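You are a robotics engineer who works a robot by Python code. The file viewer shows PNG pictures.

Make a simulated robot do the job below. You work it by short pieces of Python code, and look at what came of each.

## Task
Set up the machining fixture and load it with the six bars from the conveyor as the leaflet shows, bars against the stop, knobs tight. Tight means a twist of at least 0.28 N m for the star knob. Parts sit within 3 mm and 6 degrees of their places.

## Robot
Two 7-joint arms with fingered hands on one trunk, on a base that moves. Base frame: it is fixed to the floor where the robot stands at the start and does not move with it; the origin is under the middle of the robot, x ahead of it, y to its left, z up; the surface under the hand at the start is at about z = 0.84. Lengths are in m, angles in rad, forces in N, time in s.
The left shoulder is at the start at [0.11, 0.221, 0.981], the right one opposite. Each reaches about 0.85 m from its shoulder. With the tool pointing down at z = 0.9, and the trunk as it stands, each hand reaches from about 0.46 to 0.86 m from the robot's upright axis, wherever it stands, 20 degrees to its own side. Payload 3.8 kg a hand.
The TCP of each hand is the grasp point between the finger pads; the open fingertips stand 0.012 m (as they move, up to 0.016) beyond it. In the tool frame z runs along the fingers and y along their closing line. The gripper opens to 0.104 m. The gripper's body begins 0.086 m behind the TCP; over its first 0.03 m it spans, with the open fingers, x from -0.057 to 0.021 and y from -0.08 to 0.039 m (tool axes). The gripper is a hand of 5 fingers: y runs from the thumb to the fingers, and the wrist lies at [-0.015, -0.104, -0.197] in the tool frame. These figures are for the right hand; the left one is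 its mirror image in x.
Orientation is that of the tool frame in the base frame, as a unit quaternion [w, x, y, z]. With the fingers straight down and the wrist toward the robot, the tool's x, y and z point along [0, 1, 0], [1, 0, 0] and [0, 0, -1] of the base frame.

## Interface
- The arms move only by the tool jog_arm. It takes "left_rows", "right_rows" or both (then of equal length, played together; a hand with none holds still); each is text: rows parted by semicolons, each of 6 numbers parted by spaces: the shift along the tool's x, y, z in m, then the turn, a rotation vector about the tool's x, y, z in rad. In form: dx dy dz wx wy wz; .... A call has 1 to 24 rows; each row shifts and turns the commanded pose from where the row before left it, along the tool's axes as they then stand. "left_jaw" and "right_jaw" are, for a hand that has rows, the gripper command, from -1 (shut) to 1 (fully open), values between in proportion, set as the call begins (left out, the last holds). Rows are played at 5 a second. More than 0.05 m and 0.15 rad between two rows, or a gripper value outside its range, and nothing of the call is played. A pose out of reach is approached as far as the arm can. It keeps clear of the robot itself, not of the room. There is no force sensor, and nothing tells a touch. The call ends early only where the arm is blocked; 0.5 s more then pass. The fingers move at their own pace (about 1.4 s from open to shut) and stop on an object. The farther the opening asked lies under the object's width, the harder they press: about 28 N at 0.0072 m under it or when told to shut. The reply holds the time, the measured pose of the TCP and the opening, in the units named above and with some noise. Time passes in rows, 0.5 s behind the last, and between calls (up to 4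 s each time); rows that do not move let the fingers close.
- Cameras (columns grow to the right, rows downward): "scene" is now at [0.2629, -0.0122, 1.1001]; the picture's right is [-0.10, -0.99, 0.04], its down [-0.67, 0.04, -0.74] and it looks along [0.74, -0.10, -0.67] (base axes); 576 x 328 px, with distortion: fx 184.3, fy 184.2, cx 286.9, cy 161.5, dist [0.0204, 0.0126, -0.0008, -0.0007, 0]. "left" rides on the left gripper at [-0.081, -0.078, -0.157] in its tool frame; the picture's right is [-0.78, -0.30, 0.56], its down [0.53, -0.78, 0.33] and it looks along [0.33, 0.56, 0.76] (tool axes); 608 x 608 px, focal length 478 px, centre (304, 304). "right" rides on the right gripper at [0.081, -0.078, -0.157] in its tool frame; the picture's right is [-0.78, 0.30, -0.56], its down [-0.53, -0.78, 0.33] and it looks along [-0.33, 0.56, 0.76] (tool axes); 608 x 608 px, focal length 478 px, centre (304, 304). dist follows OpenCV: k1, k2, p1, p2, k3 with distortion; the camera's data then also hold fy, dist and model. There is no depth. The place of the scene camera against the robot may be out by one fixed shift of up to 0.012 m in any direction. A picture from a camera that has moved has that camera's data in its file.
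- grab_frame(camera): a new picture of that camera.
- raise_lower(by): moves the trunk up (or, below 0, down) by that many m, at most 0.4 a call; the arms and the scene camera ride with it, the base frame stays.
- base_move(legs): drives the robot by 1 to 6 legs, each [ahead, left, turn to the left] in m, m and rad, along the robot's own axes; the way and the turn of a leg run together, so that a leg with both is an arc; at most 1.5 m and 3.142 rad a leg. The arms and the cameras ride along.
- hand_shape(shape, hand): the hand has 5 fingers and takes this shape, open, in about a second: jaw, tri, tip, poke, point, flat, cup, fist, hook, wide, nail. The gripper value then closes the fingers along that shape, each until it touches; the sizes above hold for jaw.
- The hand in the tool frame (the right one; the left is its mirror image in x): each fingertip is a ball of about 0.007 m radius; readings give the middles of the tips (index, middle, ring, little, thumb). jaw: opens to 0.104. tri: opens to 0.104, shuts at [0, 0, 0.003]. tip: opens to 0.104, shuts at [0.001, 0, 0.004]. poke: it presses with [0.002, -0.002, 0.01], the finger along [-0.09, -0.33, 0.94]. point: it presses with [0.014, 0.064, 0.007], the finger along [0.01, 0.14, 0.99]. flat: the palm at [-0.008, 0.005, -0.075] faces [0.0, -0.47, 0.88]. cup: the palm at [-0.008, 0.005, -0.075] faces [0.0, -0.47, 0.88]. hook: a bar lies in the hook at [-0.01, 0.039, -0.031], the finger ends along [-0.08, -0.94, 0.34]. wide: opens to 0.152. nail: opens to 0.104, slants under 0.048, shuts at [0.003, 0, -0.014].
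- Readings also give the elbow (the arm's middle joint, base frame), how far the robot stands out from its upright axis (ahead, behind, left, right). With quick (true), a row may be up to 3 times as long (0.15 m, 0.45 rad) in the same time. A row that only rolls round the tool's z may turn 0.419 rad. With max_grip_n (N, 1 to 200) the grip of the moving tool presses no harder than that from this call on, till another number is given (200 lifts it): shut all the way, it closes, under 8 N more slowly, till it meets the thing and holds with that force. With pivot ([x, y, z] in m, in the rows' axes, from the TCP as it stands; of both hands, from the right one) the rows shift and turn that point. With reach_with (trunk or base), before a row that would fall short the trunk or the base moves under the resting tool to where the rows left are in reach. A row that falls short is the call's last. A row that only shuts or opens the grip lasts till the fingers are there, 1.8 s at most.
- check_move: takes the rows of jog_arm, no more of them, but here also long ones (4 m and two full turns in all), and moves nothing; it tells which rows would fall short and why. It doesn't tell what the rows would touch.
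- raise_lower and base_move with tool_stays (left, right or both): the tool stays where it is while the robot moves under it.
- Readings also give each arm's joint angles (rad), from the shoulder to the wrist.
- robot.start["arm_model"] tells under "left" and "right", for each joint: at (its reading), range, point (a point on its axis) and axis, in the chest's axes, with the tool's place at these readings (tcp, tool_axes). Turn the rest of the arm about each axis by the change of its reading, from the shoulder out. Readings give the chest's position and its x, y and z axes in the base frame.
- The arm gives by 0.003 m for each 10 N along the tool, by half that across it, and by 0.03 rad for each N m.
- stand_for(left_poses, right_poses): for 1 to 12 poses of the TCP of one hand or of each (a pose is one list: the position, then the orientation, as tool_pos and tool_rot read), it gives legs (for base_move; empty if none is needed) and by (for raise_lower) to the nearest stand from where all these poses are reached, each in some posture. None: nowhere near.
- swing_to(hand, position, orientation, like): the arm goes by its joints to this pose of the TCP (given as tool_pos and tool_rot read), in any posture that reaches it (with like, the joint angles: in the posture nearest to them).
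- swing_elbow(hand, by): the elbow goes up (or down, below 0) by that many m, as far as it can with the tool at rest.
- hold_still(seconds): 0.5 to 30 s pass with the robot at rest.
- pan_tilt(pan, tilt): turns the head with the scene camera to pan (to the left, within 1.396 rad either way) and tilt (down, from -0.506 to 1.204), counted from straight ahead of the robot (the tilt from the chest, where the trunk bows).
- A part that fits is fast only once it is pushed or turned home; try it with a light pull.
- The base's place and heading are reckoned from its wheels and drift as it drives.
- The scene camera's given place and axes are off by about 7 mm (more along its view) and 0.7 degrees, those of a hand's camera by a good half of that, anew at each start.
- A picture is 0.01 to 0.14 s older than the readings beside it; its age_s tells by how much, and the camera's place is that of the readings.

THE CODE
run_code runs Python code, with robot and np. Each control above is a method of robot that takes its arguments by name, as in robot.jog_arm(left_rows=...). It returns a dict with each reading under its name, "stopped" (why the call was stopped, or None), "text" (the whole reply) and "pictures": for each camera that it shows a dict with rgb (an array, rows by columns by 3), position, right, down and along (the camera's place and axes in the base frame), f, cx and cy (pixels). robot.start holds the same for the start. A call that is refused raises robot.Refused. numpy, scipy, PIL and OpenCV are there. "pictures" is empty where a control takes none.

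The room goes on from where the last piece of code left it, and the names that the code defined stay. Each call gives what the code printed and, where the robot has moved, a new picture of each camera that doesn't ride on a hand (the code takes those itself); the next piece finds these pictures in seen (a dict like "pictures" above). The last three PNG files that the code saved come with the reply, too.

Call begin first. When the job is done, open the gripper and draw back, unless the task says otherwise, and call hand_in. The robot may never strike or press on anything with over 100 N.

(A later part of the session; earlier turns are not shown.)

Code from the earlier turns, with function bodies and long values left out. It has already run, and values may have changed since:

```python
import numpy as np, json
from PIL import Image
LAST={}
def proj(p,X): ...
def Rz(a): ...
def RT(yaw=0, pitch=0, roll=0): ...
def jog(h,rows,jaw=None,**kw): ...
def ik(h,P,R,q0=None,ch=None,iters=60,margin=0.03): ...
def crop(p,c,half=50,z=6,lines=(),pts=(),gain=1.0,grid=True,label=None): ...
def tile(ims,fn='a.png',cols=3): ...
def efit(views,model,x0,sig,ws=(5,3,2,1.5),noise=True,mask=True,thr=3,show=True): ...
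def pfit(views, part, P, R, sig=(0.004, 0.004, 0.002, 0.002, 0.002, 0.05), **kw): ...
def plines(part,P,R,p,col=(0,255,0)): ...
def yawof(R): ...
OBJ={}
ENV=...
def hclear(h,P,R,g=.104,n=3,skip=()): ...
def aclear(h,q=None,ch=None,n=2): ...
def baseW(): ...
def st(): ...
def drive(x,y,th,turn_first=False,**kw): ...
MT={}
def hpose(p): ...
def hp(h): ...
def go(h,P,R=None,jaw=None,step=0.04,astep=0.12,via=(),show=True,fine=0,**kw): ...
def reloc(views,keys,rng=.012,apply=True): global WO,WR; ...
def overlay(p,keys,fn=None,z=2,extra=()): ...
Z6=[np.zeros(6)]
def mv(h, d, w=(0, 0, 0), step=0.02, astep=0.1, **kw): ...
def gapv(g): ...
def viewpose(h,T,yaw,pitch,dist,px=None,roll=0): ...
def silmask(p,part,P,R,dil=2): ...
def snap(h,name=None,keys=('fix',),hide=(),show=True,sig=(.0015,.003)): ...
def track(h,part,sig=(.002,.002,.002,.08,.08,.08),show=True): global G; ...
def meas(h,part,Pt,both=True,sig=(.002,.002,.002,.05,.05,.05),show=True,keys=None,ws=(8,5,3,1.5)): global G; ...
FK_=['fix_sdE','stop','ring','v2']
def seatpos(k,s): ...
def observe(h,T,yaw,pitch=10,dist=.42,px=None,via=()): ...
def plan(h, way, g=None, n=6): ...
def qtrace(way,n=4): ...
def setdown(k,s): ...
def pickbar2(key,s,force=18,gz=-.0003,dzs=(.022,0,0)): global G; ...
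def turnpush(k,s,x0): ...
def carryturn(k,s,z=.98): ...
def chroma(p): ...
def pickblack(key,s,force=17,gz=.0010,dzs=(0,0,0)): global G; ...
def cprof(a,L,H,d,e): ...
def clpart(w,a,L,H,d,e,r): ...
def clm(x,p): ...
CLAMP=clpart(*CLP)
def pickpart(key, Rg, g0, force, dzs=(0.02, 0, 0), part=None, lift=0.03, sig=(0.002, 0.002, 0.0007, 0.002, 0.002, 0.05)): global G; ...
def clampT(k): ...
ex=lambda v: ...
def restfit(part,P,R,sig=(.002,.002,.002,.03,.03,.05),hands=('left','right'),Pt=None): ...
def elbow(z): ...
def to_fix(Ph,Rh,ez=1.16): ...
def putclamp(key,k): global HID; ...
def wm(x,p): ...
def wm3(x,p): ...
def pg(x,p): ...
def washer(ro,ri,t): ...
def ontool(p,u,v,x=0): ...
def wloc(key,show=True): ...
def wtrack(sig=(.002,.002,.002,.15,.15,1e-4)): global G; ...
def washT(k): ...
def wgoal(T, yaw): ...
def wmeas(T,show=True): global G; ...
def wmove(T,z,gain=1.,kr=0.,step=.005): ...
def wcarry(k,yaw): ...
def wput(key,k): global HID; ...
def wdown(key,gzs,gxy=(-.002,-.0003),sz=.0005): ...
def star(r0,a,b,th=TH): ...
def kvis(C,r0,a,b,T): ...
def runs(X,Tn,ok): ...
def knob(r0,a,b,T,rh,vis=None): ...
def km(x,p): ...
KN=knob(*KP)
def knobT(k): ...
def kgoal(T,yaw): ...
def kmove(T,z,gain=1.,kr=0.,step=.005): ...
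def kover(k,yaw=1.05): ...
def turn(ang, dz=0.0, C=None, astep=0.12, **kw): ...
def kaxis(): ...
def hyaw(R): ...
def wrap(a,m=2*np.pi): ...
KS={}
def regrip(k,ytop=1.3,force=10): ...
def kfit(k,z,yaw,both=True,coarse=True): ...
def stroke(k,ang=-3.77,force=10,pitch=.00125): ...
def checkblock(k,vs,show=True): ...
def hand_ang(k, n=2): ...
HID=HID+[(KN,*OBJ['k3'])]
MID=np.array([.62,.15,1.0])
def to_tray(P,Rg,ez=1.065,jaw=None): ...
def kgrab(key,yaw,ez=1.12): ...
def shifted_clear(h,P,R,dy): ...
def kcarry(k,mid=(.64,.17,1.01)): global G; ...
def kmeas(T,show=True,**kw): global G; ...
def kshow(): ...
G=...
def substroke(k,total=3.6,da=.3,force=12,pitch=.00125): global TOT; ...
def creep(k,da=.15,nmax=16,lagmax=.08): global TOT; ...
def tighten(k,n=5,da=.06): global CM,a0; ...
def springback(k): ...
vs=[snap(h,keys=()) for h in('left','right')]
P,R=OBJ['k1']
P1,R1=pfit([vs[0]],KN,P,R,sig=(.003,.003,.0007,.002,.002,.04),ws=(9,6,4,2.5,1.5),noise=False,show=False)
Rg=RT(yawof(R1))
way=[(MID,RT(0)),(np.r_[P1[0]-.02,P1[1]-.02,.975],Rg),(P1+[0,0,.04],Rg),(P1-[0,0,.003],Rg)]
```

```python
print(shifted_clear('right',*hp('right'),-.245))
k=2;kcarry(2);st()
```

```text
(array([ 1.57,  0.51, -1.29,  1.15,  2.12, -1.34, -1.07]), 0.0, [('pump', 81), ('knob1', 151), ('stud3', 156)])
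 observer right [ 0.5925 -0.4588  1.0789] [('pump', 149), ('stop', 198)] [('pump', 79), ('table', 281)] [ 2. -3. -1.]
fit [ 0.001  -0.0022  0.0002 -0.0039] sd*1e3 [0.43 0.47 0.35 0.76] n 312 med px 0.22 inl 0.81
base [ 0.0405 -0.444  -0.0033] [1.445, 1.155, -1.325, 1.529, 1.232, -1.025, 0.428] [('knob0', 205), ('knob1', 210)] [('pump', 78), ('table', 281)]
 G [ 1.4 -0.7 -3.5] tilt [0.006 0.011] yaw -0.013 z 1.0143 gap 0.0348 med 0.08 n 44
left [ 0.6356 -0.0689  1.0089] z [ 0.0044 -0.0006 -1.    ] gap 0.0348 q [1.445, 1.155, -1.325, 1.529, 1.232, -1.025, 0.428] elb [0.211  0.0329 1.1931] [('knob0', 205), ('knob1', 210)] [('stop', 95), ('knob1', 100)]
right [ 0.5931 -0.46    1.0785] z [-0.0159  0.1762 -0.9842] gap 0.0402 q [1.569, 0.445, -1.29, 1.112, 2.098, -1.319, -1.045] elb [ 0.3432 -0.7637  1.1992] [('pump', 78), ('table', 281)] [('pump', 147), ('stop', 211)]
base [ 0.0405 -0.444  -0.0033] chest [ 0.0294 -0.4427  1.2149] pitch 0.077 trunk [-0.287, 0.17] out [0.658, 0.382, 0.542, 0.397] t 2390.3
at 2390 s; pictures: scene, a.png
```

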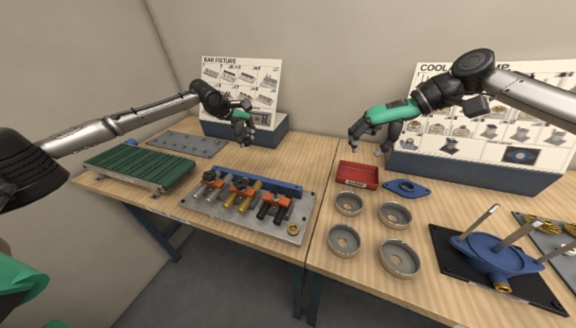

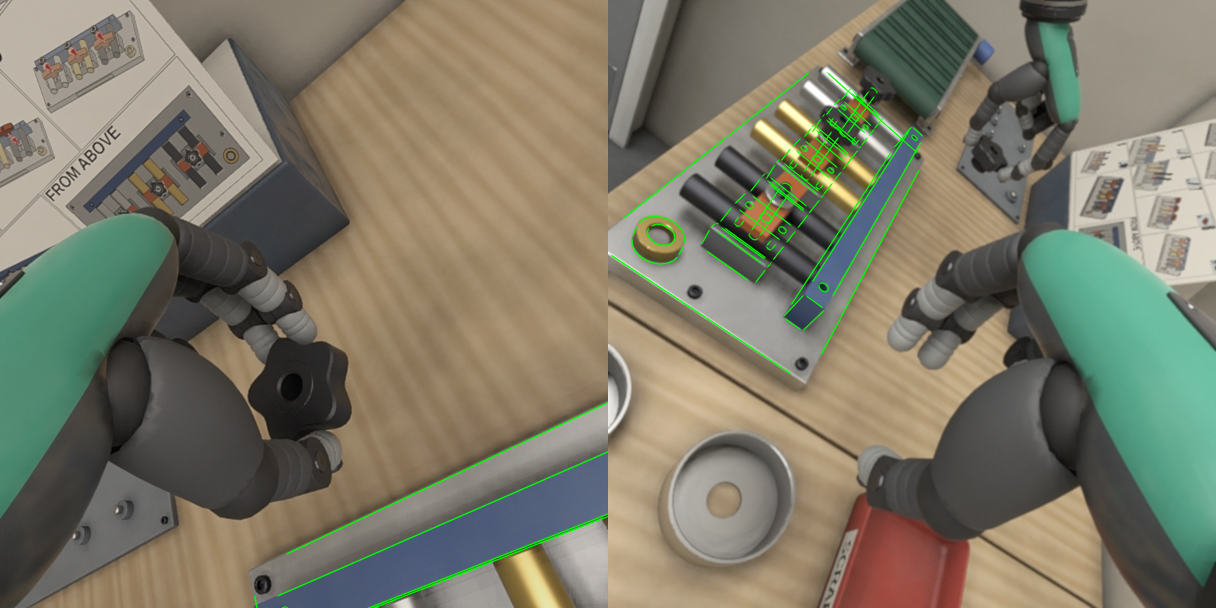

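```python
Tk=knobT(k);mv('right',[0,-.02,0]);P,R,p=track('left',KN,sig=(.002,.002,.002,.05,.05,.1));G0k=G
Ph,Rh=kgoal(Tk+[0,0,.026],1.05);way=[(Ph+[.02,0,.02],RT(1.05*.6)),(Ph,Rh)];plan('left',way)
go('left',*way[0],step=.02);elbow(LAST['left_elbow'][2]+.035);go('left',Ph,Rh,step=.01)
P,R,p=track('left',KN,sig=(.001,.001,.001,.02,.02,.05))
P,R=kmeas(Tk);P,R=kmove(Tk,.017,kr=.5)
for i in range(4):
    P,R=kmove(Tk,.0145,gain=.85,kr=0)
    if np.linalg.norm((P-R[:,2]*.0237-Tk)[:2])<.0006:break
kshow();st()
```

```text
G [ 1.3 -0.6 -3.3] tilt [0.01  0.006] yaw -0.009 z 1.0135 gap 0.0348 med 0.10 n 42
 plan q [ 1.46  0.82 -1.5   2.03  0.89 -1.98  2.15] err 0.0000 [('stud3', 29), ('knob1', 51), ('bars', 54), ('stud2', 81)] | every row is in reach
left at [ 0.5172 -0.2395  0.994 ] err [ 1.   0.5 -0.1] [-0.2  -0.05 -0.21] gap 0.0348 q [1.417, 0.948, -1.388, 2.108, 0.812, -1.742, 1.7] [('knob1', 212), ('stud3', 219)]
left at [ 0.497  -0.2401  0.9735] err [ 0.8 -0.1 -0.7] [0.07 0.   0.45] gap 0.0352 q [1.627, 0.817, -1.667, 2.035, 0.998, -1.906, 2.218] [('stud3', 207), ('knob1', 212)]
 G [ 0.5 -1.5 -3.9] tilt [-0.003 -0.015] yaw 1.030 z 0.9773 gap 0.0352 med 0.10 n 37
 off [ 0.9 -0.5 26. ] bottom [ 1.  -0.2] tilt [-0.005 -0.013] yaw 1.028 G [ 0.7 -1.3 -3.6] gap 0.0352 med 0.26 n 61
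 off [ 0.5 -0.2 18.6] bottom [0.7 0.1] tilt [-0.007 -0.011] yaw 1.051 G [ 0.1 -1.3 -3.5] gap 0.0351 med 0.45 n 66
 off [-0.3  0.3 13.5] bottom [-0.1  0.7] tilt [-0.007 -0.015] yaw 1.049 G [ 0.2 -1.2 -3.3] gap 0.0351 med 0.60 n 67
 off [-0.7 -1.  15.3] bottom [-0.6 -0.6] tilt [-0.005 -0.015] yaw 1.051 G [ 0.4 -1.4 -3.6] gap 0.0346 med 0.44 n 67
 off [-0.3  0.7 14.7] bottom [-0.1  1. ] tilt [-0.006 -0.012] yaw 1.033 G [ 0.9 -1.2 -3.5] gap 0.0342 med 0.33 n 59
 off [-0.3 -1.  14.3] bottom [-0.2 -0.6] tilt [-0.006 -0.015] yaw 1.039 G [ 0.7 -1.4 -3.7] gap 0.0342 med 0.35 n 63
left [ 0.4935 -0.2405  0.9611] z [-0.0028  0.0163 -0.9999] gap 0.0342 q [1.602, 0.813, -1.679, 2.032, 0.976, -1.892, 2.229] elb [ 0.2933 -0.0318  1.1985] [('stud3', 196), ('knob1', 203)] [('stud3', 19), ('bars', 41)]
right [ 0.5948 -0.4789  1.0783] z [-0.0161  0.1762 -0.9842] gap 0.0402 q [1.571, 0.49, -1.29, 1.129, 2.115, -1.337, -1.066] elb [ 0.3393 -0.7749  1.1961] [('pump', 80), ('table', 281)] [('pump', 137), ('table', 219)]
base [ 0.0404 -0.4442 -0.0033] chest [ 0.0298 -0.442   1.2133] pitch 0.079 trunk [-0.287, 0.17] out [0.638, 0.382, 0.477, 0.408] t 2398.9
at 2399 s; pictures: scene, a.png
```

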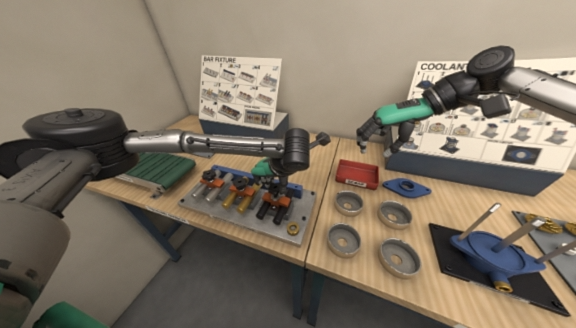

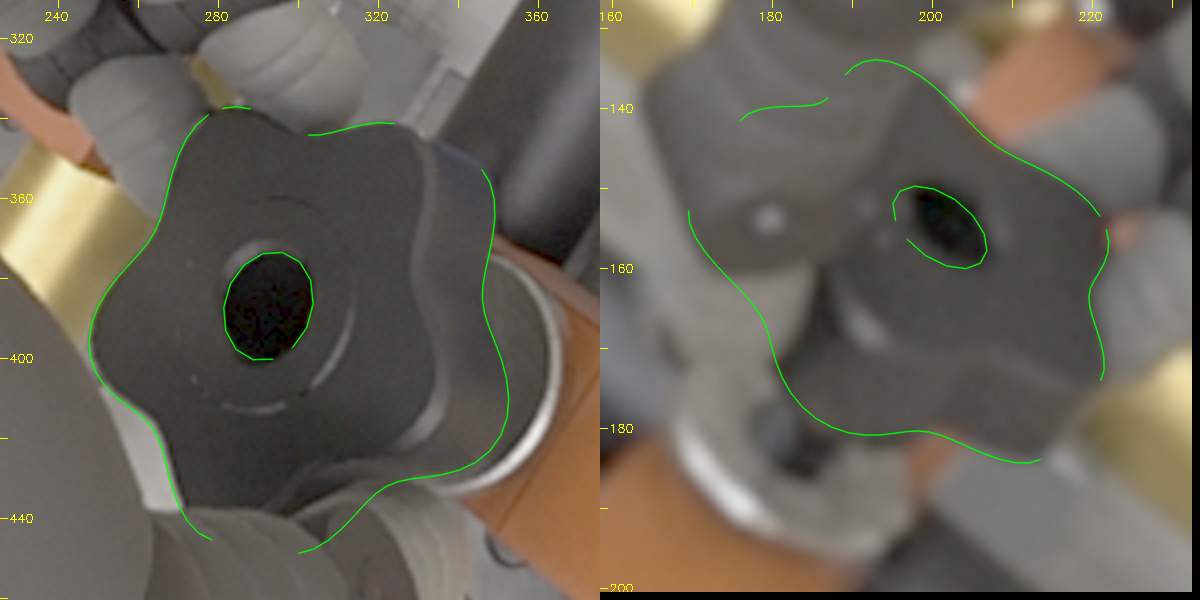

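```python
for z in(.0115,.009,.0065):
    P,R=kmove(Tk,z,gain=.5);print('   hand',hp('left')[0])
    if (P-Tk)[2]>z+.0022:break
else:
    for i in range(2):
        mv('left',[0,0,-.0015]);P,R=kmeas(Tk);print('   hand',hp('left')[0])
kshow()
```

```text
off [ 0.4  0.6 11.4] bottom [0.5 0.9] tilt [-0.003 -0.013] yaw 1.033 G [ 0.8 -1.3 -3.6] gap 0.0342 med 0.49 n 58
   hand [ 0.4952 -0.2388  0.9587]
 off [-0.4 -0.4  9.3] bottom [-0.3  0.1] tilt [-0.004 -0.021] yaw 1.021 G [ 0.7 -1.2 -3.7] gap 0.0344 med 0.41 n 66
   hand [ 0.495  -0.2395  0.9568]
 off [-1.   1.2  5.9] bottom [-0.9  1.2] tilt [-0.005 -0.   ] yaw 1.026 G [ 1.5 -0.7 -3.9] gap 0.0339 med 0.25 n 65
   hand [ 0.4945 -0.238   0.9534]
 off [-1.   1.2  6. ] bottom [-0.9  1.2] tilt [-0.005  0.   ] yaw 1.029 G [ 1.4 -0.8 -3.9] gap 0.0342 med 0.27 n 65
   hand [ 0.4944 -0.238   0.9533]
 off [-1.1  1.3  5.8] bottom [-0.9  1.3] tilt [-0.007 -0.001] yaw 1.029 G [ 1.5 -0.7 -4. ] gap 0.0347 med 0.24 n 64
   hand [ 0.4945 -0.238   0.953 ]
at 2401 s; pictures: scene, a.png
```

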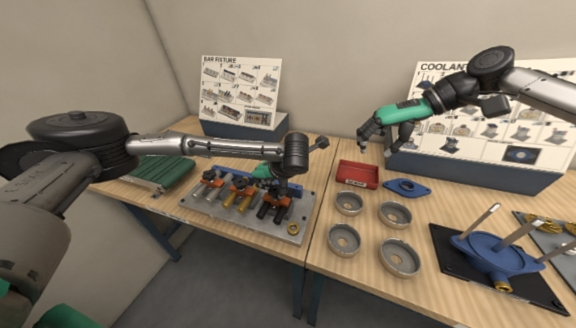

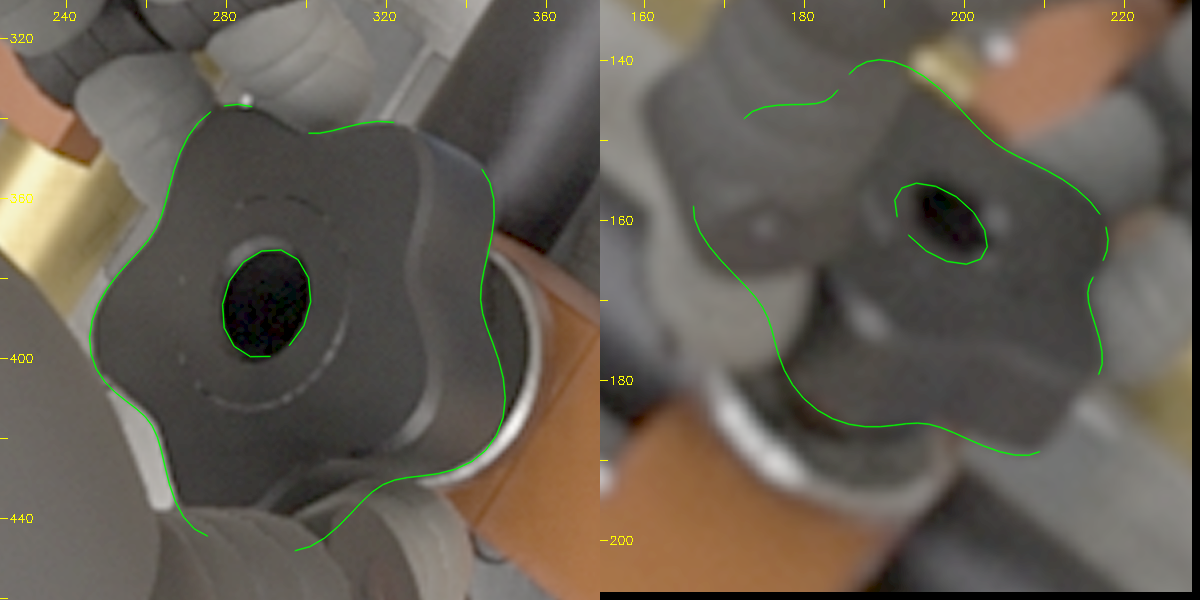

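```python
P,R,vs=meas.last;Pv,Rv=hpose(vs[0]);gt=Rv.T@(np.r_[Tk[:2],P[2]+.001]-Pv);print(np.round(gt*1e3,1),np.round(G[0]*1e3,1))
G0k=((gt+G[0])/2,G[1])
for i in range(3):
    G=G0k;r=turn(-1.2,-.0003,kaxis());P,R=kmeas(Tk);print('   ',r.get('stopped'),hp('left')[0],LAST['left_joint angles'],aclear('left'))
    if r.get('stopped') or np.linalg.norm((P-Tk)[:2])>.003:raise Exception('check')
for i in range(3):
    mv('left',[0,0,.002]);P,R=kmeas(Tk);print('   hand',hp('left')[0], hpose(meas.last[2][0])[0])
kshow()
```

```text
[-0.  -1.3 -5. ] [ 1.5 -0.7 -4. ]
 off [0.1 0.6 6.3] bottom [0.3 0.6] tilt [-0.008  0.003] yaw -0.109 G [ 1.4 -1.5 -4.6] gap 0.035 med 0.31 n 110
    None [ 0.4946 -0.2398  0.9523] [1.653, 1.239, -1.787, 2.234, 0.859, -1.025, 1.075] [('knob1', 177), ('stud3', 189)]
 off [0.6 0.3 6.2] bottom [0.3 0. ] tilt [0.009 0.012] yaw -1.282 G [ 1.2 -2.1 -4.9] gap 0.035 med 0.23 n 46
    None [ 0.4935 -0.2421  0.9528] [1.644, 1.192, -1.74, 1.836, 2.025, -0.922, -0.897] [('knob1', 149), ('stud2', 165)]
 off [-0.4 -0.1  6.1] bottom [-0.4 -0. ] tilt [ 0.002 -0.002] yaw -2.465 G [ 0.7 -1.6 -5.3] gap 0.0354 med 0.26 n 65
    None [ 0.4924 -0.2395  0.9517] [1.597, 0.777, -1.677, 1.346, 2.178, -1.681, -1.977] [('knob1', 159), ('stud2', 180)]
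 off [-0.4 -0.1  6.3] bottom [-0.5 -0.1] tilt [ 0.004 -0.002] yaw -2.472 G [ 0.7 -1.4 -5. ] gap 0.035 med 0.22 n 67
   hand [ 0.4921 -0.2397  0.9513] [ 0.4927 -0.2404  0.9528]
 off [-0.5 -0.1  6.4] bottom [-0.6  0. ] tilt [ 0.005 -0.005] yaw -2.476 G [ 0.7 -1.3 -4.6] gap 0.0344 med 0.26 n 68
   hand [ 0.4916 -0.2395  0.952 ] [ 0.4928 -0.2403  0.9533]
 off [-0.4 -0.   6.5] bottom [-0.6  0.1] tilt [ 0.006 -0.007] yaw -2.472 G [ 0.8 -1.4 -4.4] gap 0.0344 med 0.23 n 63
   hand [ 0.4916 -0.2395  0.9522] [ 0.4928 -0.2402  0.9536]
at 2410 s; pictures: scene, a.png
```

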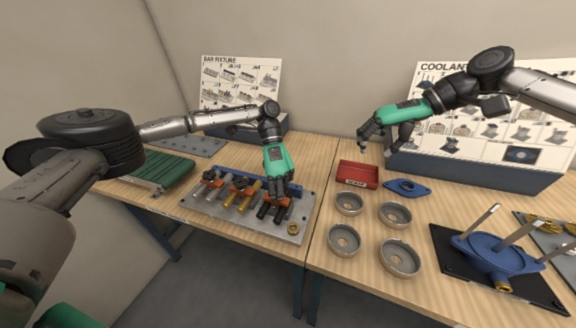

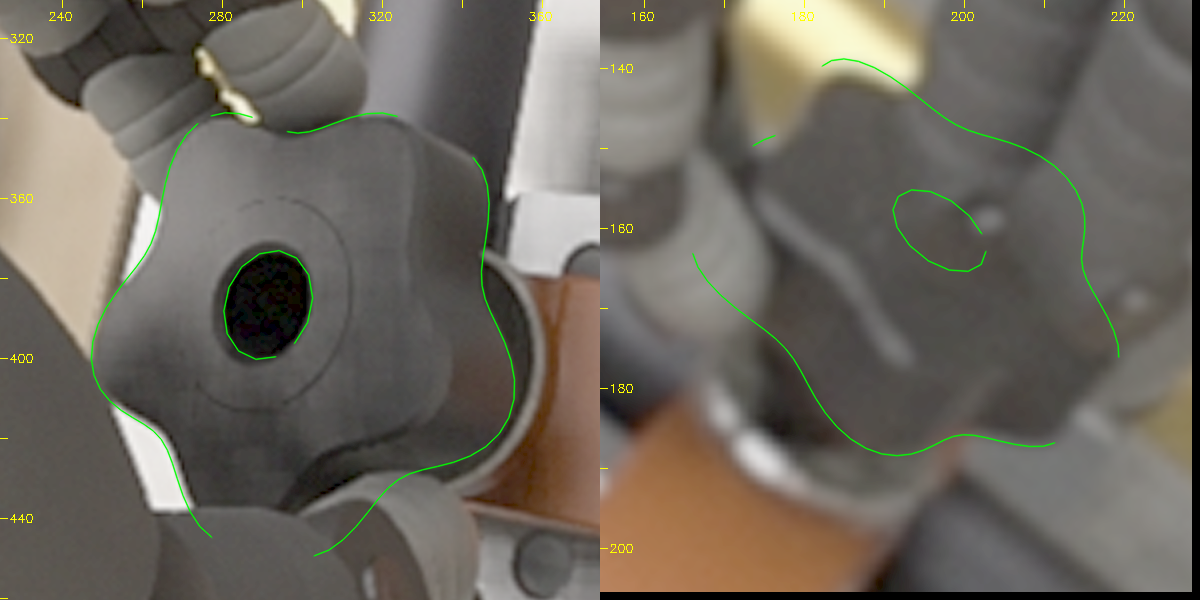

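```python
mv('left',[0,0,-.002]);ky=yawof(R);jog('left',Z6,jaw=gapv(.060),max_grip_n=200)
z,ky,P,v=kfit(k,.0065,ky);KS[k]=(z,ky);print(KS[k],np.round((P-Tk)*1e3,1));TOT=3.5
for i in range(4):
    z1,sl=stroke(k);TOT+=3.77-sl
    if abs(sl)>.2 or z1<.003:break
kshow();print(TOT)
```

```text
(np.float64(0.006193613508666207), np.float64(-2.4558645958193384)) [-0.5 -0.2  6.2]
 stroke from 1.31: z 5.9 -> 5.3  slip 0.071 gap 0.0340 med 0.23 n 105 None [-0.3 -0.1]
 stroke from 1.37: z 4.7 -> 4.1  slip -0.005 gap 0.0354 med 0.27 n 105 None [-0.1  0.2]
 stroke from 1.36: z 3.9 -> 3.6  slip 0.084 gap 0.0345 med 0.23 n 112 None [-0.1 -0.1]
 stroke from 1.43: z 2.9 -> 2.6  slip -0.009 gap 0.0338 med 0.38 n 103 None [-0.2 -0.1]
18.439044785934794
at 2483 s; pictures: scene, a.png
```

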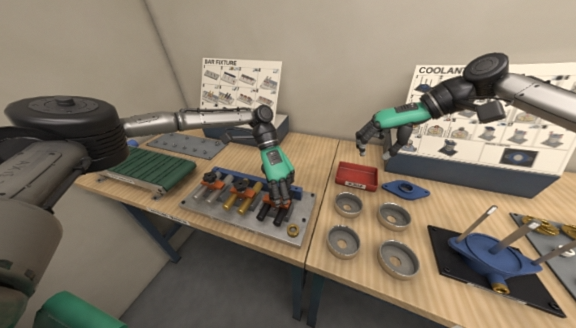

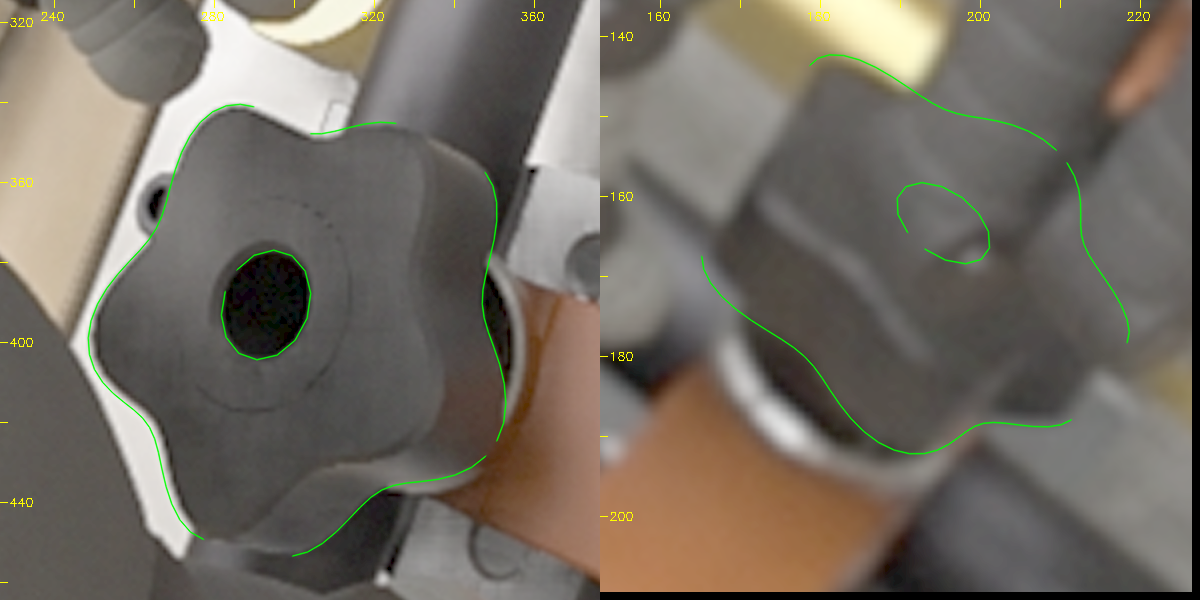

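```python
s_=substroke(k);kshow()
```

```text
from 1.41: 0.25/-0.05/33.6 0.33/-0.01/33.6 0.30/-0.01/33.6 0.31/0.00/33.6 0.31/0.01/33.8 0.31/0.02/33.9 0.30/0.02/33.9 0.28/0.00/34.4 0.29/-0.00/34.5 0.31/-0.00/34.2 0.30/0.00/34.2 0.88/0.58/34.5
 z 1.3 TOT 22.6 stuck False
at 2506 s; pictures: scene, a.png
```

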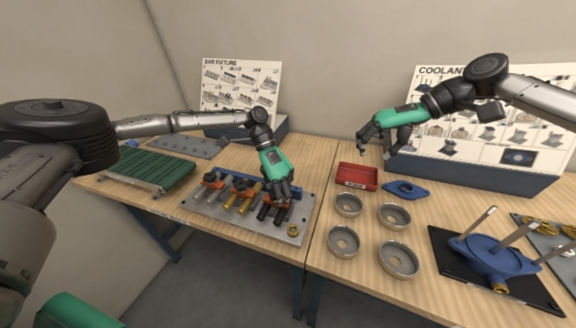

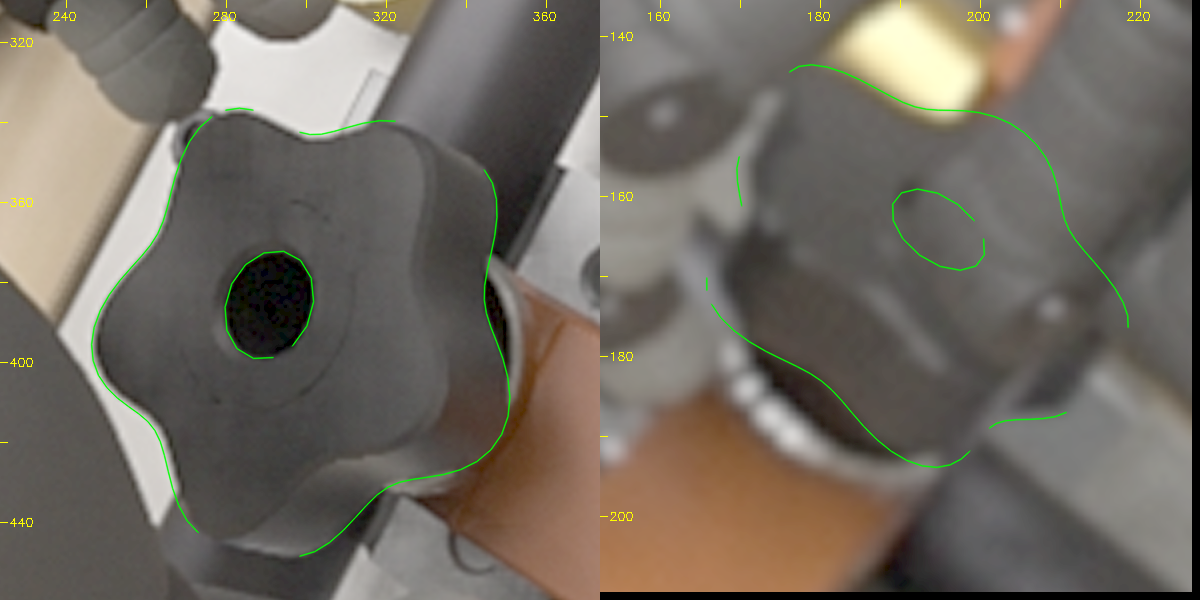

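```python
TOT-=.58;print(KS[k],wrap(hyaw(hp('left')[1])-KS[k][1]));s_=substroke(k,total=3.3);kshow()
```

```text
(np.float64(0.0013083870498979966), np.float64(-21.043665690613025)) 0.0010745737294328706
 from 0.32: 0.29/-0.01/35.3 0.32/0.00/34.4 0.30/0.00/33.8 0.31/0.02/33.8 0.31/0.03/34.4 0.30/0.02/35.0 0.30/0.03/35.0 0.27/-0.01/34.6 0.32/0.01/34.3 0.26/-0.03/34.3 0.30/-0.02/34.3
 z 0.8 TOT 25.3 stuck False
at 2525 s; pictures: scene, a.png
```

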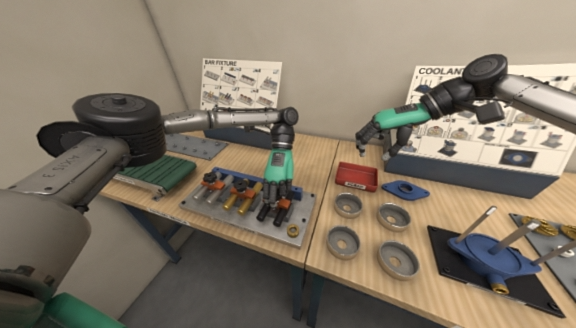

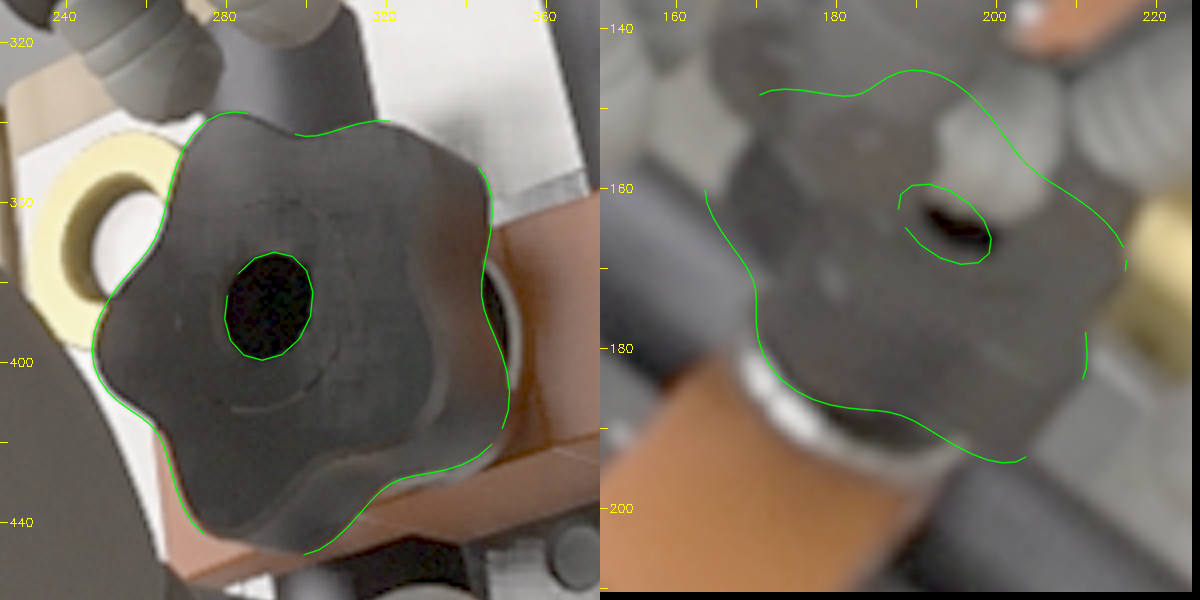

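```python
yt=regrip(k,ytop=1.3,force=12);print(yt);s_=creep(k,nmax=14);print(TOT);kfit(k,.001,KS[k][1],coarse=False);print(np.round((meas.last[0]-Tk)*1e3,1));kshow()
```

```text
0.8129789014264617
0.10/-0.045/36.0 0.14/-0.054/34.4 0.12/-0.081/34.2 0.13/-0.095/34.6 0.11/-0.144/34.6 0.14/-0.149/35.1 0.12/-0.185/35.0 0.13/-0.199/35.0 0.11/-0.245/35.1 0.11/-0.280/35.1 0.10/-0.325/34.8 STOP yaw -0.82
26.62460354563766
[0.6 0.2 0.3]
at 2546 s; pictures: scene, a.png
```

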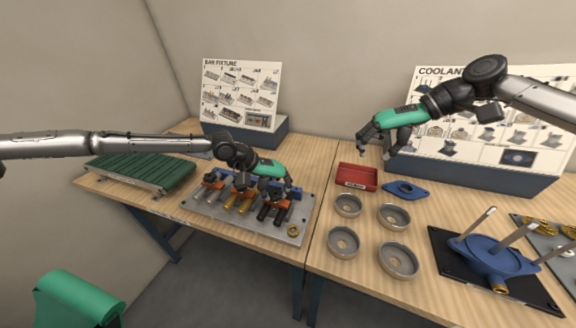

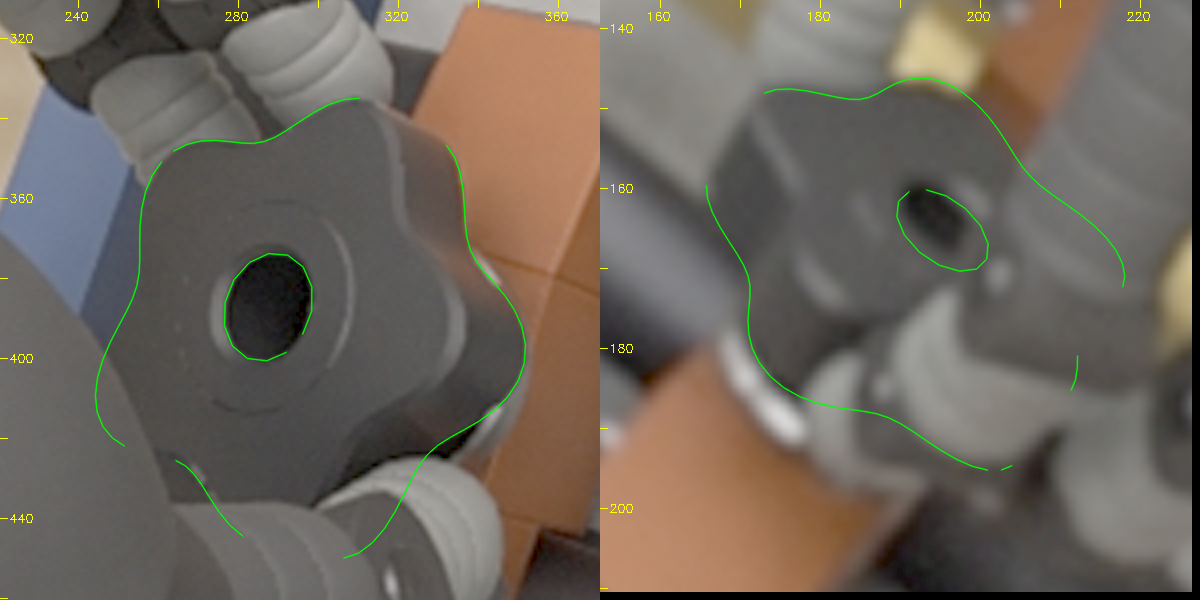

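```python
jog('left',Z6,jaw=gapv(.060),max_grip_n=200);z,ky,P,v=kfit(k,.001,KS[k][1]);KS[k]=(z,ky);print(KS[k])
yt=regrip(k,ytop=.7,force=22);print(yt);a0=hand_ang(k,n=3);CM=0;a=tighten(k,5)
```

```text
(np.float64(0.0008053913328913698), np.float64(-25.62195375720096))
-0.4892125284826143
 cmd -0.060 hand -0.062 raw -0.064 knob -0.007 | arm lag -0.002 / -0.004 grip slip 0.056 0.0314
 cmd -0.120 hand -0.118 raw -0.119 knob -0.005 | arm lag 0.002 / 0.001 grip slip 0.113 0.0314
 cmd -0.180 hand -0.174 raw -0.177 knob -0.009 | arm lag 0.006 / 0.003 grip slip 0.165 0.0314
 cmd -0.240 hand -0.229 raw -0.230 knob -0.037 | arm lag 0.011 / 0.010 grip slip 0.192 0.0312
 cmd -0.300 hand -0.290 raw -0.291 knob -0.114 | arm lag 0.010 / 0.009 grip slip 0.176 0.031
at 2556 s; pictures: scene
```

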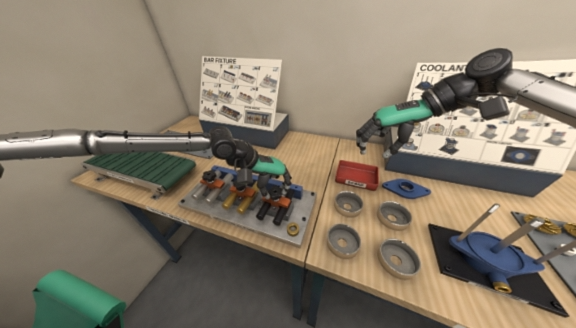

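```python
a=tighten(k,3);print(LAST['left_fingertips']);kfit(k,.001,KS[k][1],coarse=False);kshow()
d=springback(k);z,ky,P,v=kfit(k,.001,KS[k][1],coarse=False);KS[k]=(z,ky);print(KS[k])
```

```text
cmd -0.360 hand -0.348 raw -0.350 knob -0.188 | arm lag 0.012 / 0.010 grip slip 0.160 0.0312
 cmd -0.420 hand -0.408 raw -0.409 knob -0.252 | arm lag 0.012 / 0.011 grip slip 0.155 0.0312
 cmd -0.480 hand -0.463 raw -0.467 knob -0.297 | arm lag 0.017 / 0.013 grip slip 0.166 0.0312
[[-0.009, 0.023, 0.0035], [0.0098, 0.0231, 0.0037], [0.0249, -0.0032, -0.0665], [0.0374, -0.0048, -0.0705], [-0.0009, -0.026, 0.0031]]
 spring-back hand -0.0197 raw -0.0186 knob 0.0034 -> 0.66 / 0.62 N m [0.1 1.1 0.8]
(np.float64(0.0008653268834664107), np.float64(-25.905476262867552))
at 2560 s; pictures: scene, a.png
```

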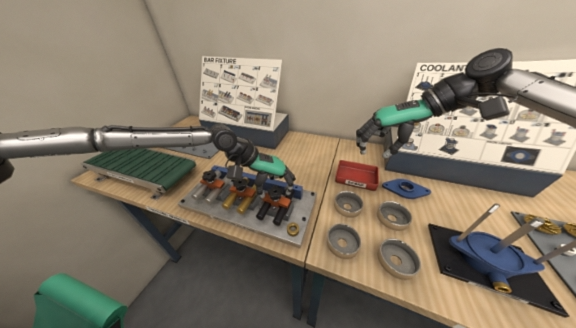

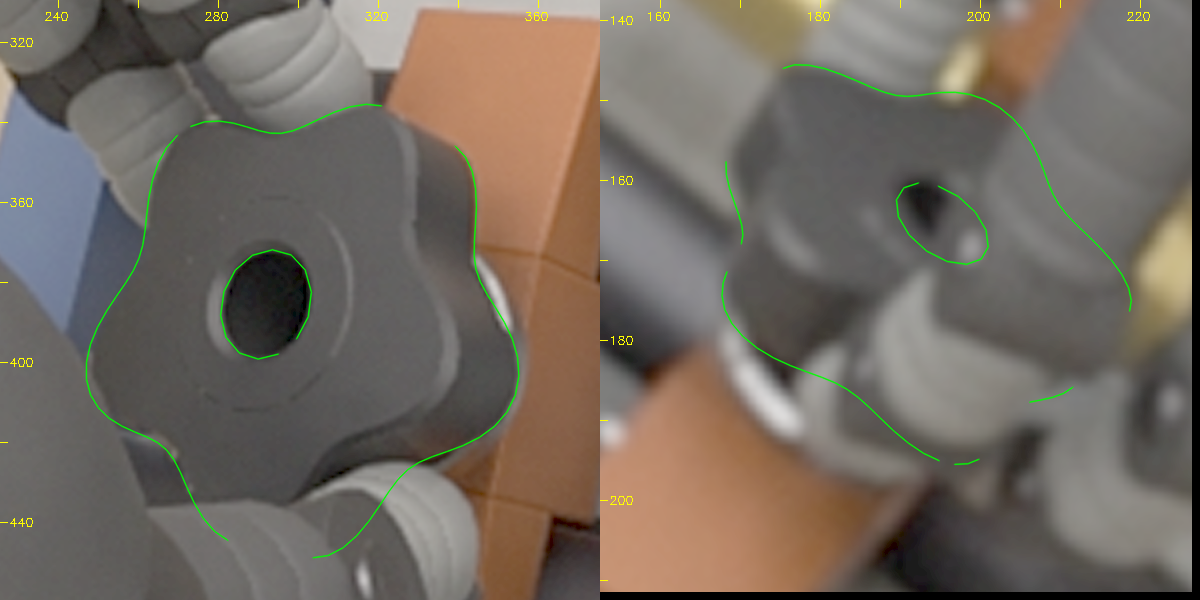

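```python
mv('left',[0,0,.05],step=.01);HID.append((KN,Tk+[0,0,.001],Rz(KS[k][1])));ENV['knob2']=([.471,-.264,.92],[.519,-.216,.954])
vs=[snap(h,keys=FK_,hide=HID,show=False) for h in('left','right')];cl=checkblock(k,vs)
tile([crop(v,proj(v,clampT(k)[None])[0],r_,zz,plines(CLAMP,*cl,v),gain=1.3) for v,r_,zz in zip(vs,(150,100),(2,3))]);st()
```

```text
clamp 2 [ 0.6 -0.1 -0. ] tilt [ 0.005 -0.004] yaw -0.9 deg med 0.23 n 104
  bar 1 [ 0.8  0.5 -0.3] [1.    0.005 0.008] n 50
  bar -1 [ 0.8 -0.3 -1.1] [ 1.     0.002 -0.008] n 64
left [ 0.4921 -0.238   0.9965] z [-0.0037  0.0071 -1.    ] gap 0.0616 q [1.962, 1.253, -1.991, 1.997, 1.81, -0.808, -0.333] elb [0.1832 0.0472 1.2428] [('knob1', 199), ('knob2', 209)] [('knob2', 31), ('stud3', 54)]
right [ 0.5941 -0.4793  1.0773] z [-0.0138  0.1766 -0.9842] gap 0.0402 q [1.552, 0.485, -1.292, 1.121, 2.11, -1.332, -1.079] elb [ 0.3363 -0.7737  1.203 ] [('pump', 84), ('table', 285)] [('pump', 135), ('table', 218)]
base [ 0.0404 -0.4442 -0.0033] chest [ 0.0274 -0.4421  1.2207] pitch 0.072 trunk [-0.287, 0.169] out [0.637, 0.382, 0.562, 0.407] t 2561.6
at 2562 s; pictures: scene, a.png
```

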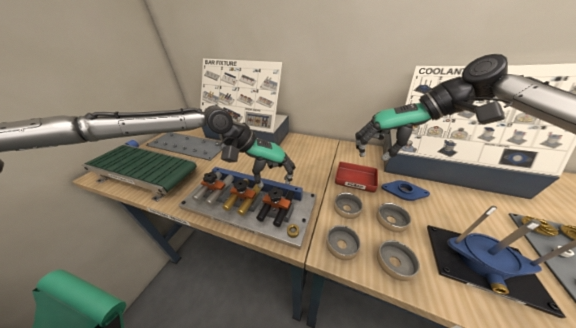

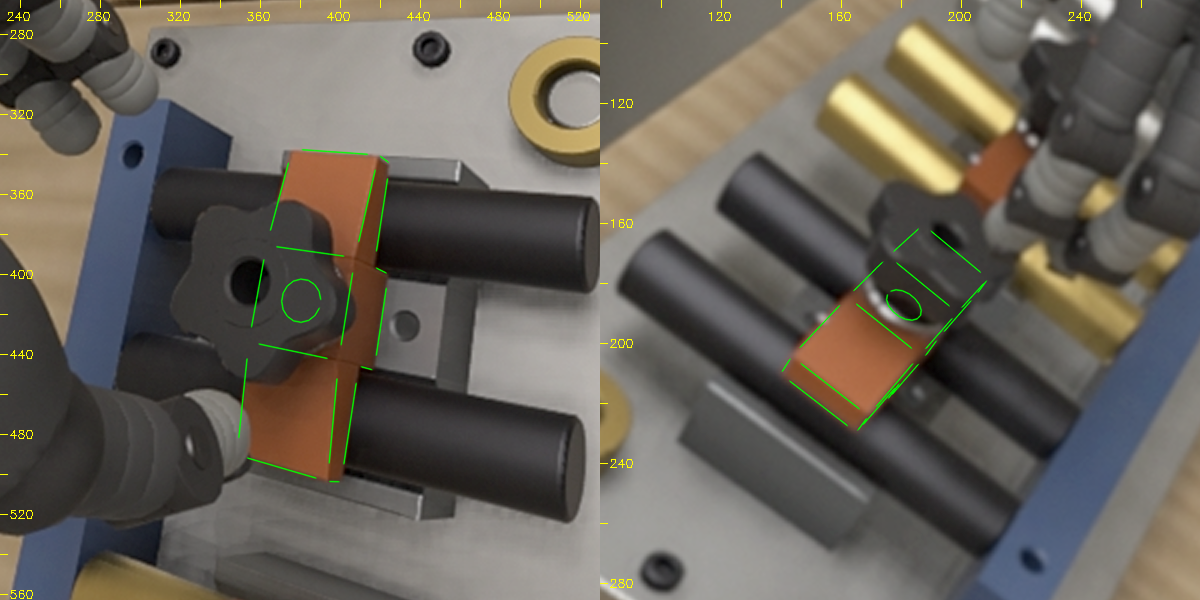

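```python
mv('left',[0,0,.025]);elbow(1.18);way=[(np.array([.56,-.04,1.05]),RT(0))];plan('left',way);go('left',*way[0],step=.03,jaw=gapv(.06));elbow(1.16)
drive(.04,-.28,0);vs=[snap(h,keys=()) for h in('left','right')]
for a in vs:
    for hd in HID:a['occ']|=silmask(a,*hd,4)
reloc(vs,FK_); st(); print(ENV['stop'],seatpos(0,1))
```

```text
plan q [ 1.35  1.42 -1.15  1.8   1.31 -1.1   0.41] err 0.0000 [('knob2', 62), ('knob1', 67), ('stud3', 81), ('stud2', 86)] | every row is in reach
left at [ 0.5584 -0.0386  1.0491] err [-1.6  1.4 -0.9] [-0.5  -0.25  0.1 ] gap 0.0616 q [1.3, 1.429, -1.101, 1.798, 1.316, -1.094, 0.408] [('knob0', 247), ('knob1', 256)]
fit [-0.0028  0.0033  0.0003  0.004 ] sd*1e3 [0.42 0.4  0.35 0.83] n 283 med px 0.21 inl 0.87
left [0.5617 0.1275 1.0483] z [ 0.0038 -0.0051 -1.    ] gap 0.0616 q [0.756, 1.316, -0.447, 1.801, 1.208, -1.237, 0.36] elb [0.1516 0.2239 1.1607] [('conv', 263), ('knob0', 269)] [('conv', 121), ('knob0', 130)]
right [ 0.5962 -0.3127  1.0783] z [-0.0157  0.1781 -0.9839] gap 0.0402 q [1.574, 0.49, -1.288, 1.131, 2.115, -1.339, -1.063] elb [ 0.3396 -0.6093  1.1981] [('pump', 97), ('table', 279)] [('knob2', 136), ('stop', 162)]
base [ 0.0421 -0.2752 -0.0073] chest [ 0.0324 -0.2752  1.212 ] pitch 0.080 trunk [-0.283, 0.173] out [0.637, 0.381, 0.569, 0.409] t 2570.3
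([0.56, -0.3, 0.86], [0.583, 0.06, 0.906]) [0.4953 0.027  0.8963]
at 2570 s; pictures: scene
```

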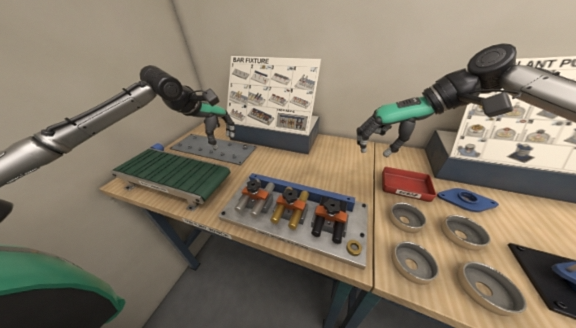

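```python
for T,dist,pitch in(([.56,-.20,.90],.33,0),([.56,-.05,.90],.33,0)):
  for yaw in(60,66,72,78,84):
    Pv,Rv=viewpose('right',T,yaw,pitch,dist);C=Pv+Rv@MT['right'];q,e=ik('right',Pv,Rv,np.array(LAST['right_joint angles']))
    print(yaw,np.round(Pv,3),'cam',np.round(C,3),np.round(q,2),round(e,4),hclear('right',Pv,Rv,.04,2),aclear('right',q))
```

```text
60 [ 0.561 -0.356  0.995] cam [ 0.451 -0.384  1.152] [ 1.6   0.81 -1.55  1.71  1.65 -0.92 -0.2 ] 0.0 [('knob2', 81), ('stop', 82)] [('pump', 113), ('knob2', 260)]
66 [ 0.577 -0.356  0.995] cam [ 0.471 -0.394  1.152] [ 1.57  0.75 -1.51  1.58  1.75 -0.97 -0.41] 0.0 [('stop', 82), ('knob2', 88)] [('pump', 103), ('knob2', 263)]
72 [ 0.593 -0.353  0.995] cam [ 0.492 -0.402  1.152] [ 1.55  0.68 -1.47  1.44  1.84 -1.04 -0.6 ] 0.0 [('stop', 81), ('bars', 91)] [('pump', 93), ('knob2', 266)]
78 [ 0.609 -0.349  0.995] cam [ 0.513 -0.408  1.152] [ 1.54  0.59 -1.44  1.28  1.9  -1.12 -0.78] 0.0 [('stop', 83), ('bars', 95)] [('pump', 87), ('table', 269)]
84 [ 0.624 -0.343  0.995] cam [ 0.535 -0.412  1.152] [ 1.54  0.48 -1.42  1.1   1.95 -1.21 -0.95] 0.0 [('stop', 86), ('bars', 99)] [('pump', 89), ('table', 266)]
60 [ 0.561 -0.206  0.995] cam [ 0.451 -0.234  1.152] [ 1.68  0.4  -1.66  1.52  1.55 -0.85  0.09] 0.0 [('knob2', 39), ('knob1', 62)] [('pump', 119), ('knob2', 196)]
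66 [ 0.577 -0.206  0.995] cam [ 0.471 -0.244  1.152] [ 1.65  0.36 -1.61  1.39  1.67 -0.89 -0.16] 0.0 [('knob2', 52), ('knob1', 71)] [('pump', 118), ('knob2', 199)]
72 [ 0.593 -0.203  0.995] cam [ 0.492 -0.252  1.152] [ 1.61  0.29 -1.56  1.24  1.77 -0.95 -0.39] 0.0 [('knob2', 68), ('stop', 78)] [('pump', 123), ('knob2', 203)]
78 [ 0.609 -0.199  0.995] cam [ 0.513 -0.258  1.152] [ 1.59  0.21 -1.51  1.06  1.85 -1.03 -0.62] 0.0 [('stop', 80), ('knob2', 84)] [('pump', 136), ('knob2', 209)]
84 [ 0.624 -0.193  0.995] cam [ 0.535 -0.262  1.152] [ 1.58  0.09 -1.47  0.82  1.92 -1.13 -0.84] 0.0 [('stop', 84), ('bars', 93)] [('pump', 162), ('knob2', 210)]
at 2570 s; pictures: none, as the robot has not moved
```

```python
observe('right',[.56,-.20,.90],89,0,.33);v1=snap('right',keys=FK_,hide=HID);print(v1['position'])
drive(.04,-.14,0);vs=[snap('right',keys=())]
for hd in HID:vs[0]['occ']|=silmask(vs[0],*hd,4)
reloc(vs,FK_);v2=snap('right',keys=FK_,hide=HID);print(v2['position']);st()
Image.fromarray(np.hstack([v1['rgb'],v2['rgb']])).save('b.png')
tile([crop(v,proj(v,np.array([[.555,y,.90]]))[0],75,4,gain=g_) for v,y,g_ in((v1,-.24,1.6),(v2,-.12,1.),(v2,0,1.))])
```

```text
observer right [ 0.6364 -0.3366  0.9949] [('stop', 89), ('bars', 99)] [('pump', 98), ('table', 263)] [-0. -2.  1.]
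 snap right [-0.   0.9 -0.8 -1.1  1.   0.2] n 172 med 0.19
[ 0.5522 -0.4122  1.1574]
fit [ 0.0009  0.0007 -0.0002  0.0002] sd*1e3 [0.58 0.54 0.38 1.06] n 174 med px 0.23 inl 0.74
 snap right [ 0.3  0.   0.6 -0.5  1.5  0.2] n 154 med 0.21
[ 0.5496 -0.276   1.1584]
left [0.56   0.2644 1.0483] z [ 0.0038 -0.0051 -1.    ] gap 0.0616 q [0.756, 1.316, -0.447, 1.801, 1.208, -1.237, 0.36] elb [0.1503 0.3616 1.1574] [('lwall', 178), ('conv', 263)] [('conv', 120), ('table', 193)]
right [ 0.6333 -0.2028  0.9961] z [ 0.0039  0.0007 -1.    ] gap 0.0402 q [1.529, 0.384, -1.368, 0.925, 1.951, -1.304, -1.1] elb [ 0.3453 -0.4431  1.1809] [('pump', 206), ('knob2', 208)] [('stop', 88), ('bars', 98)]
base [ 0.0309 -0.1385 -0.0065] chest [ 0.0296 -0.1382  1.2119] pitch 0.080 trunk [-0.283, 0.173] out [0.661, 0.381, 0.569, 0.376] t 2573.6
at 2574 s; pictures: scene, b.png, a.png
```

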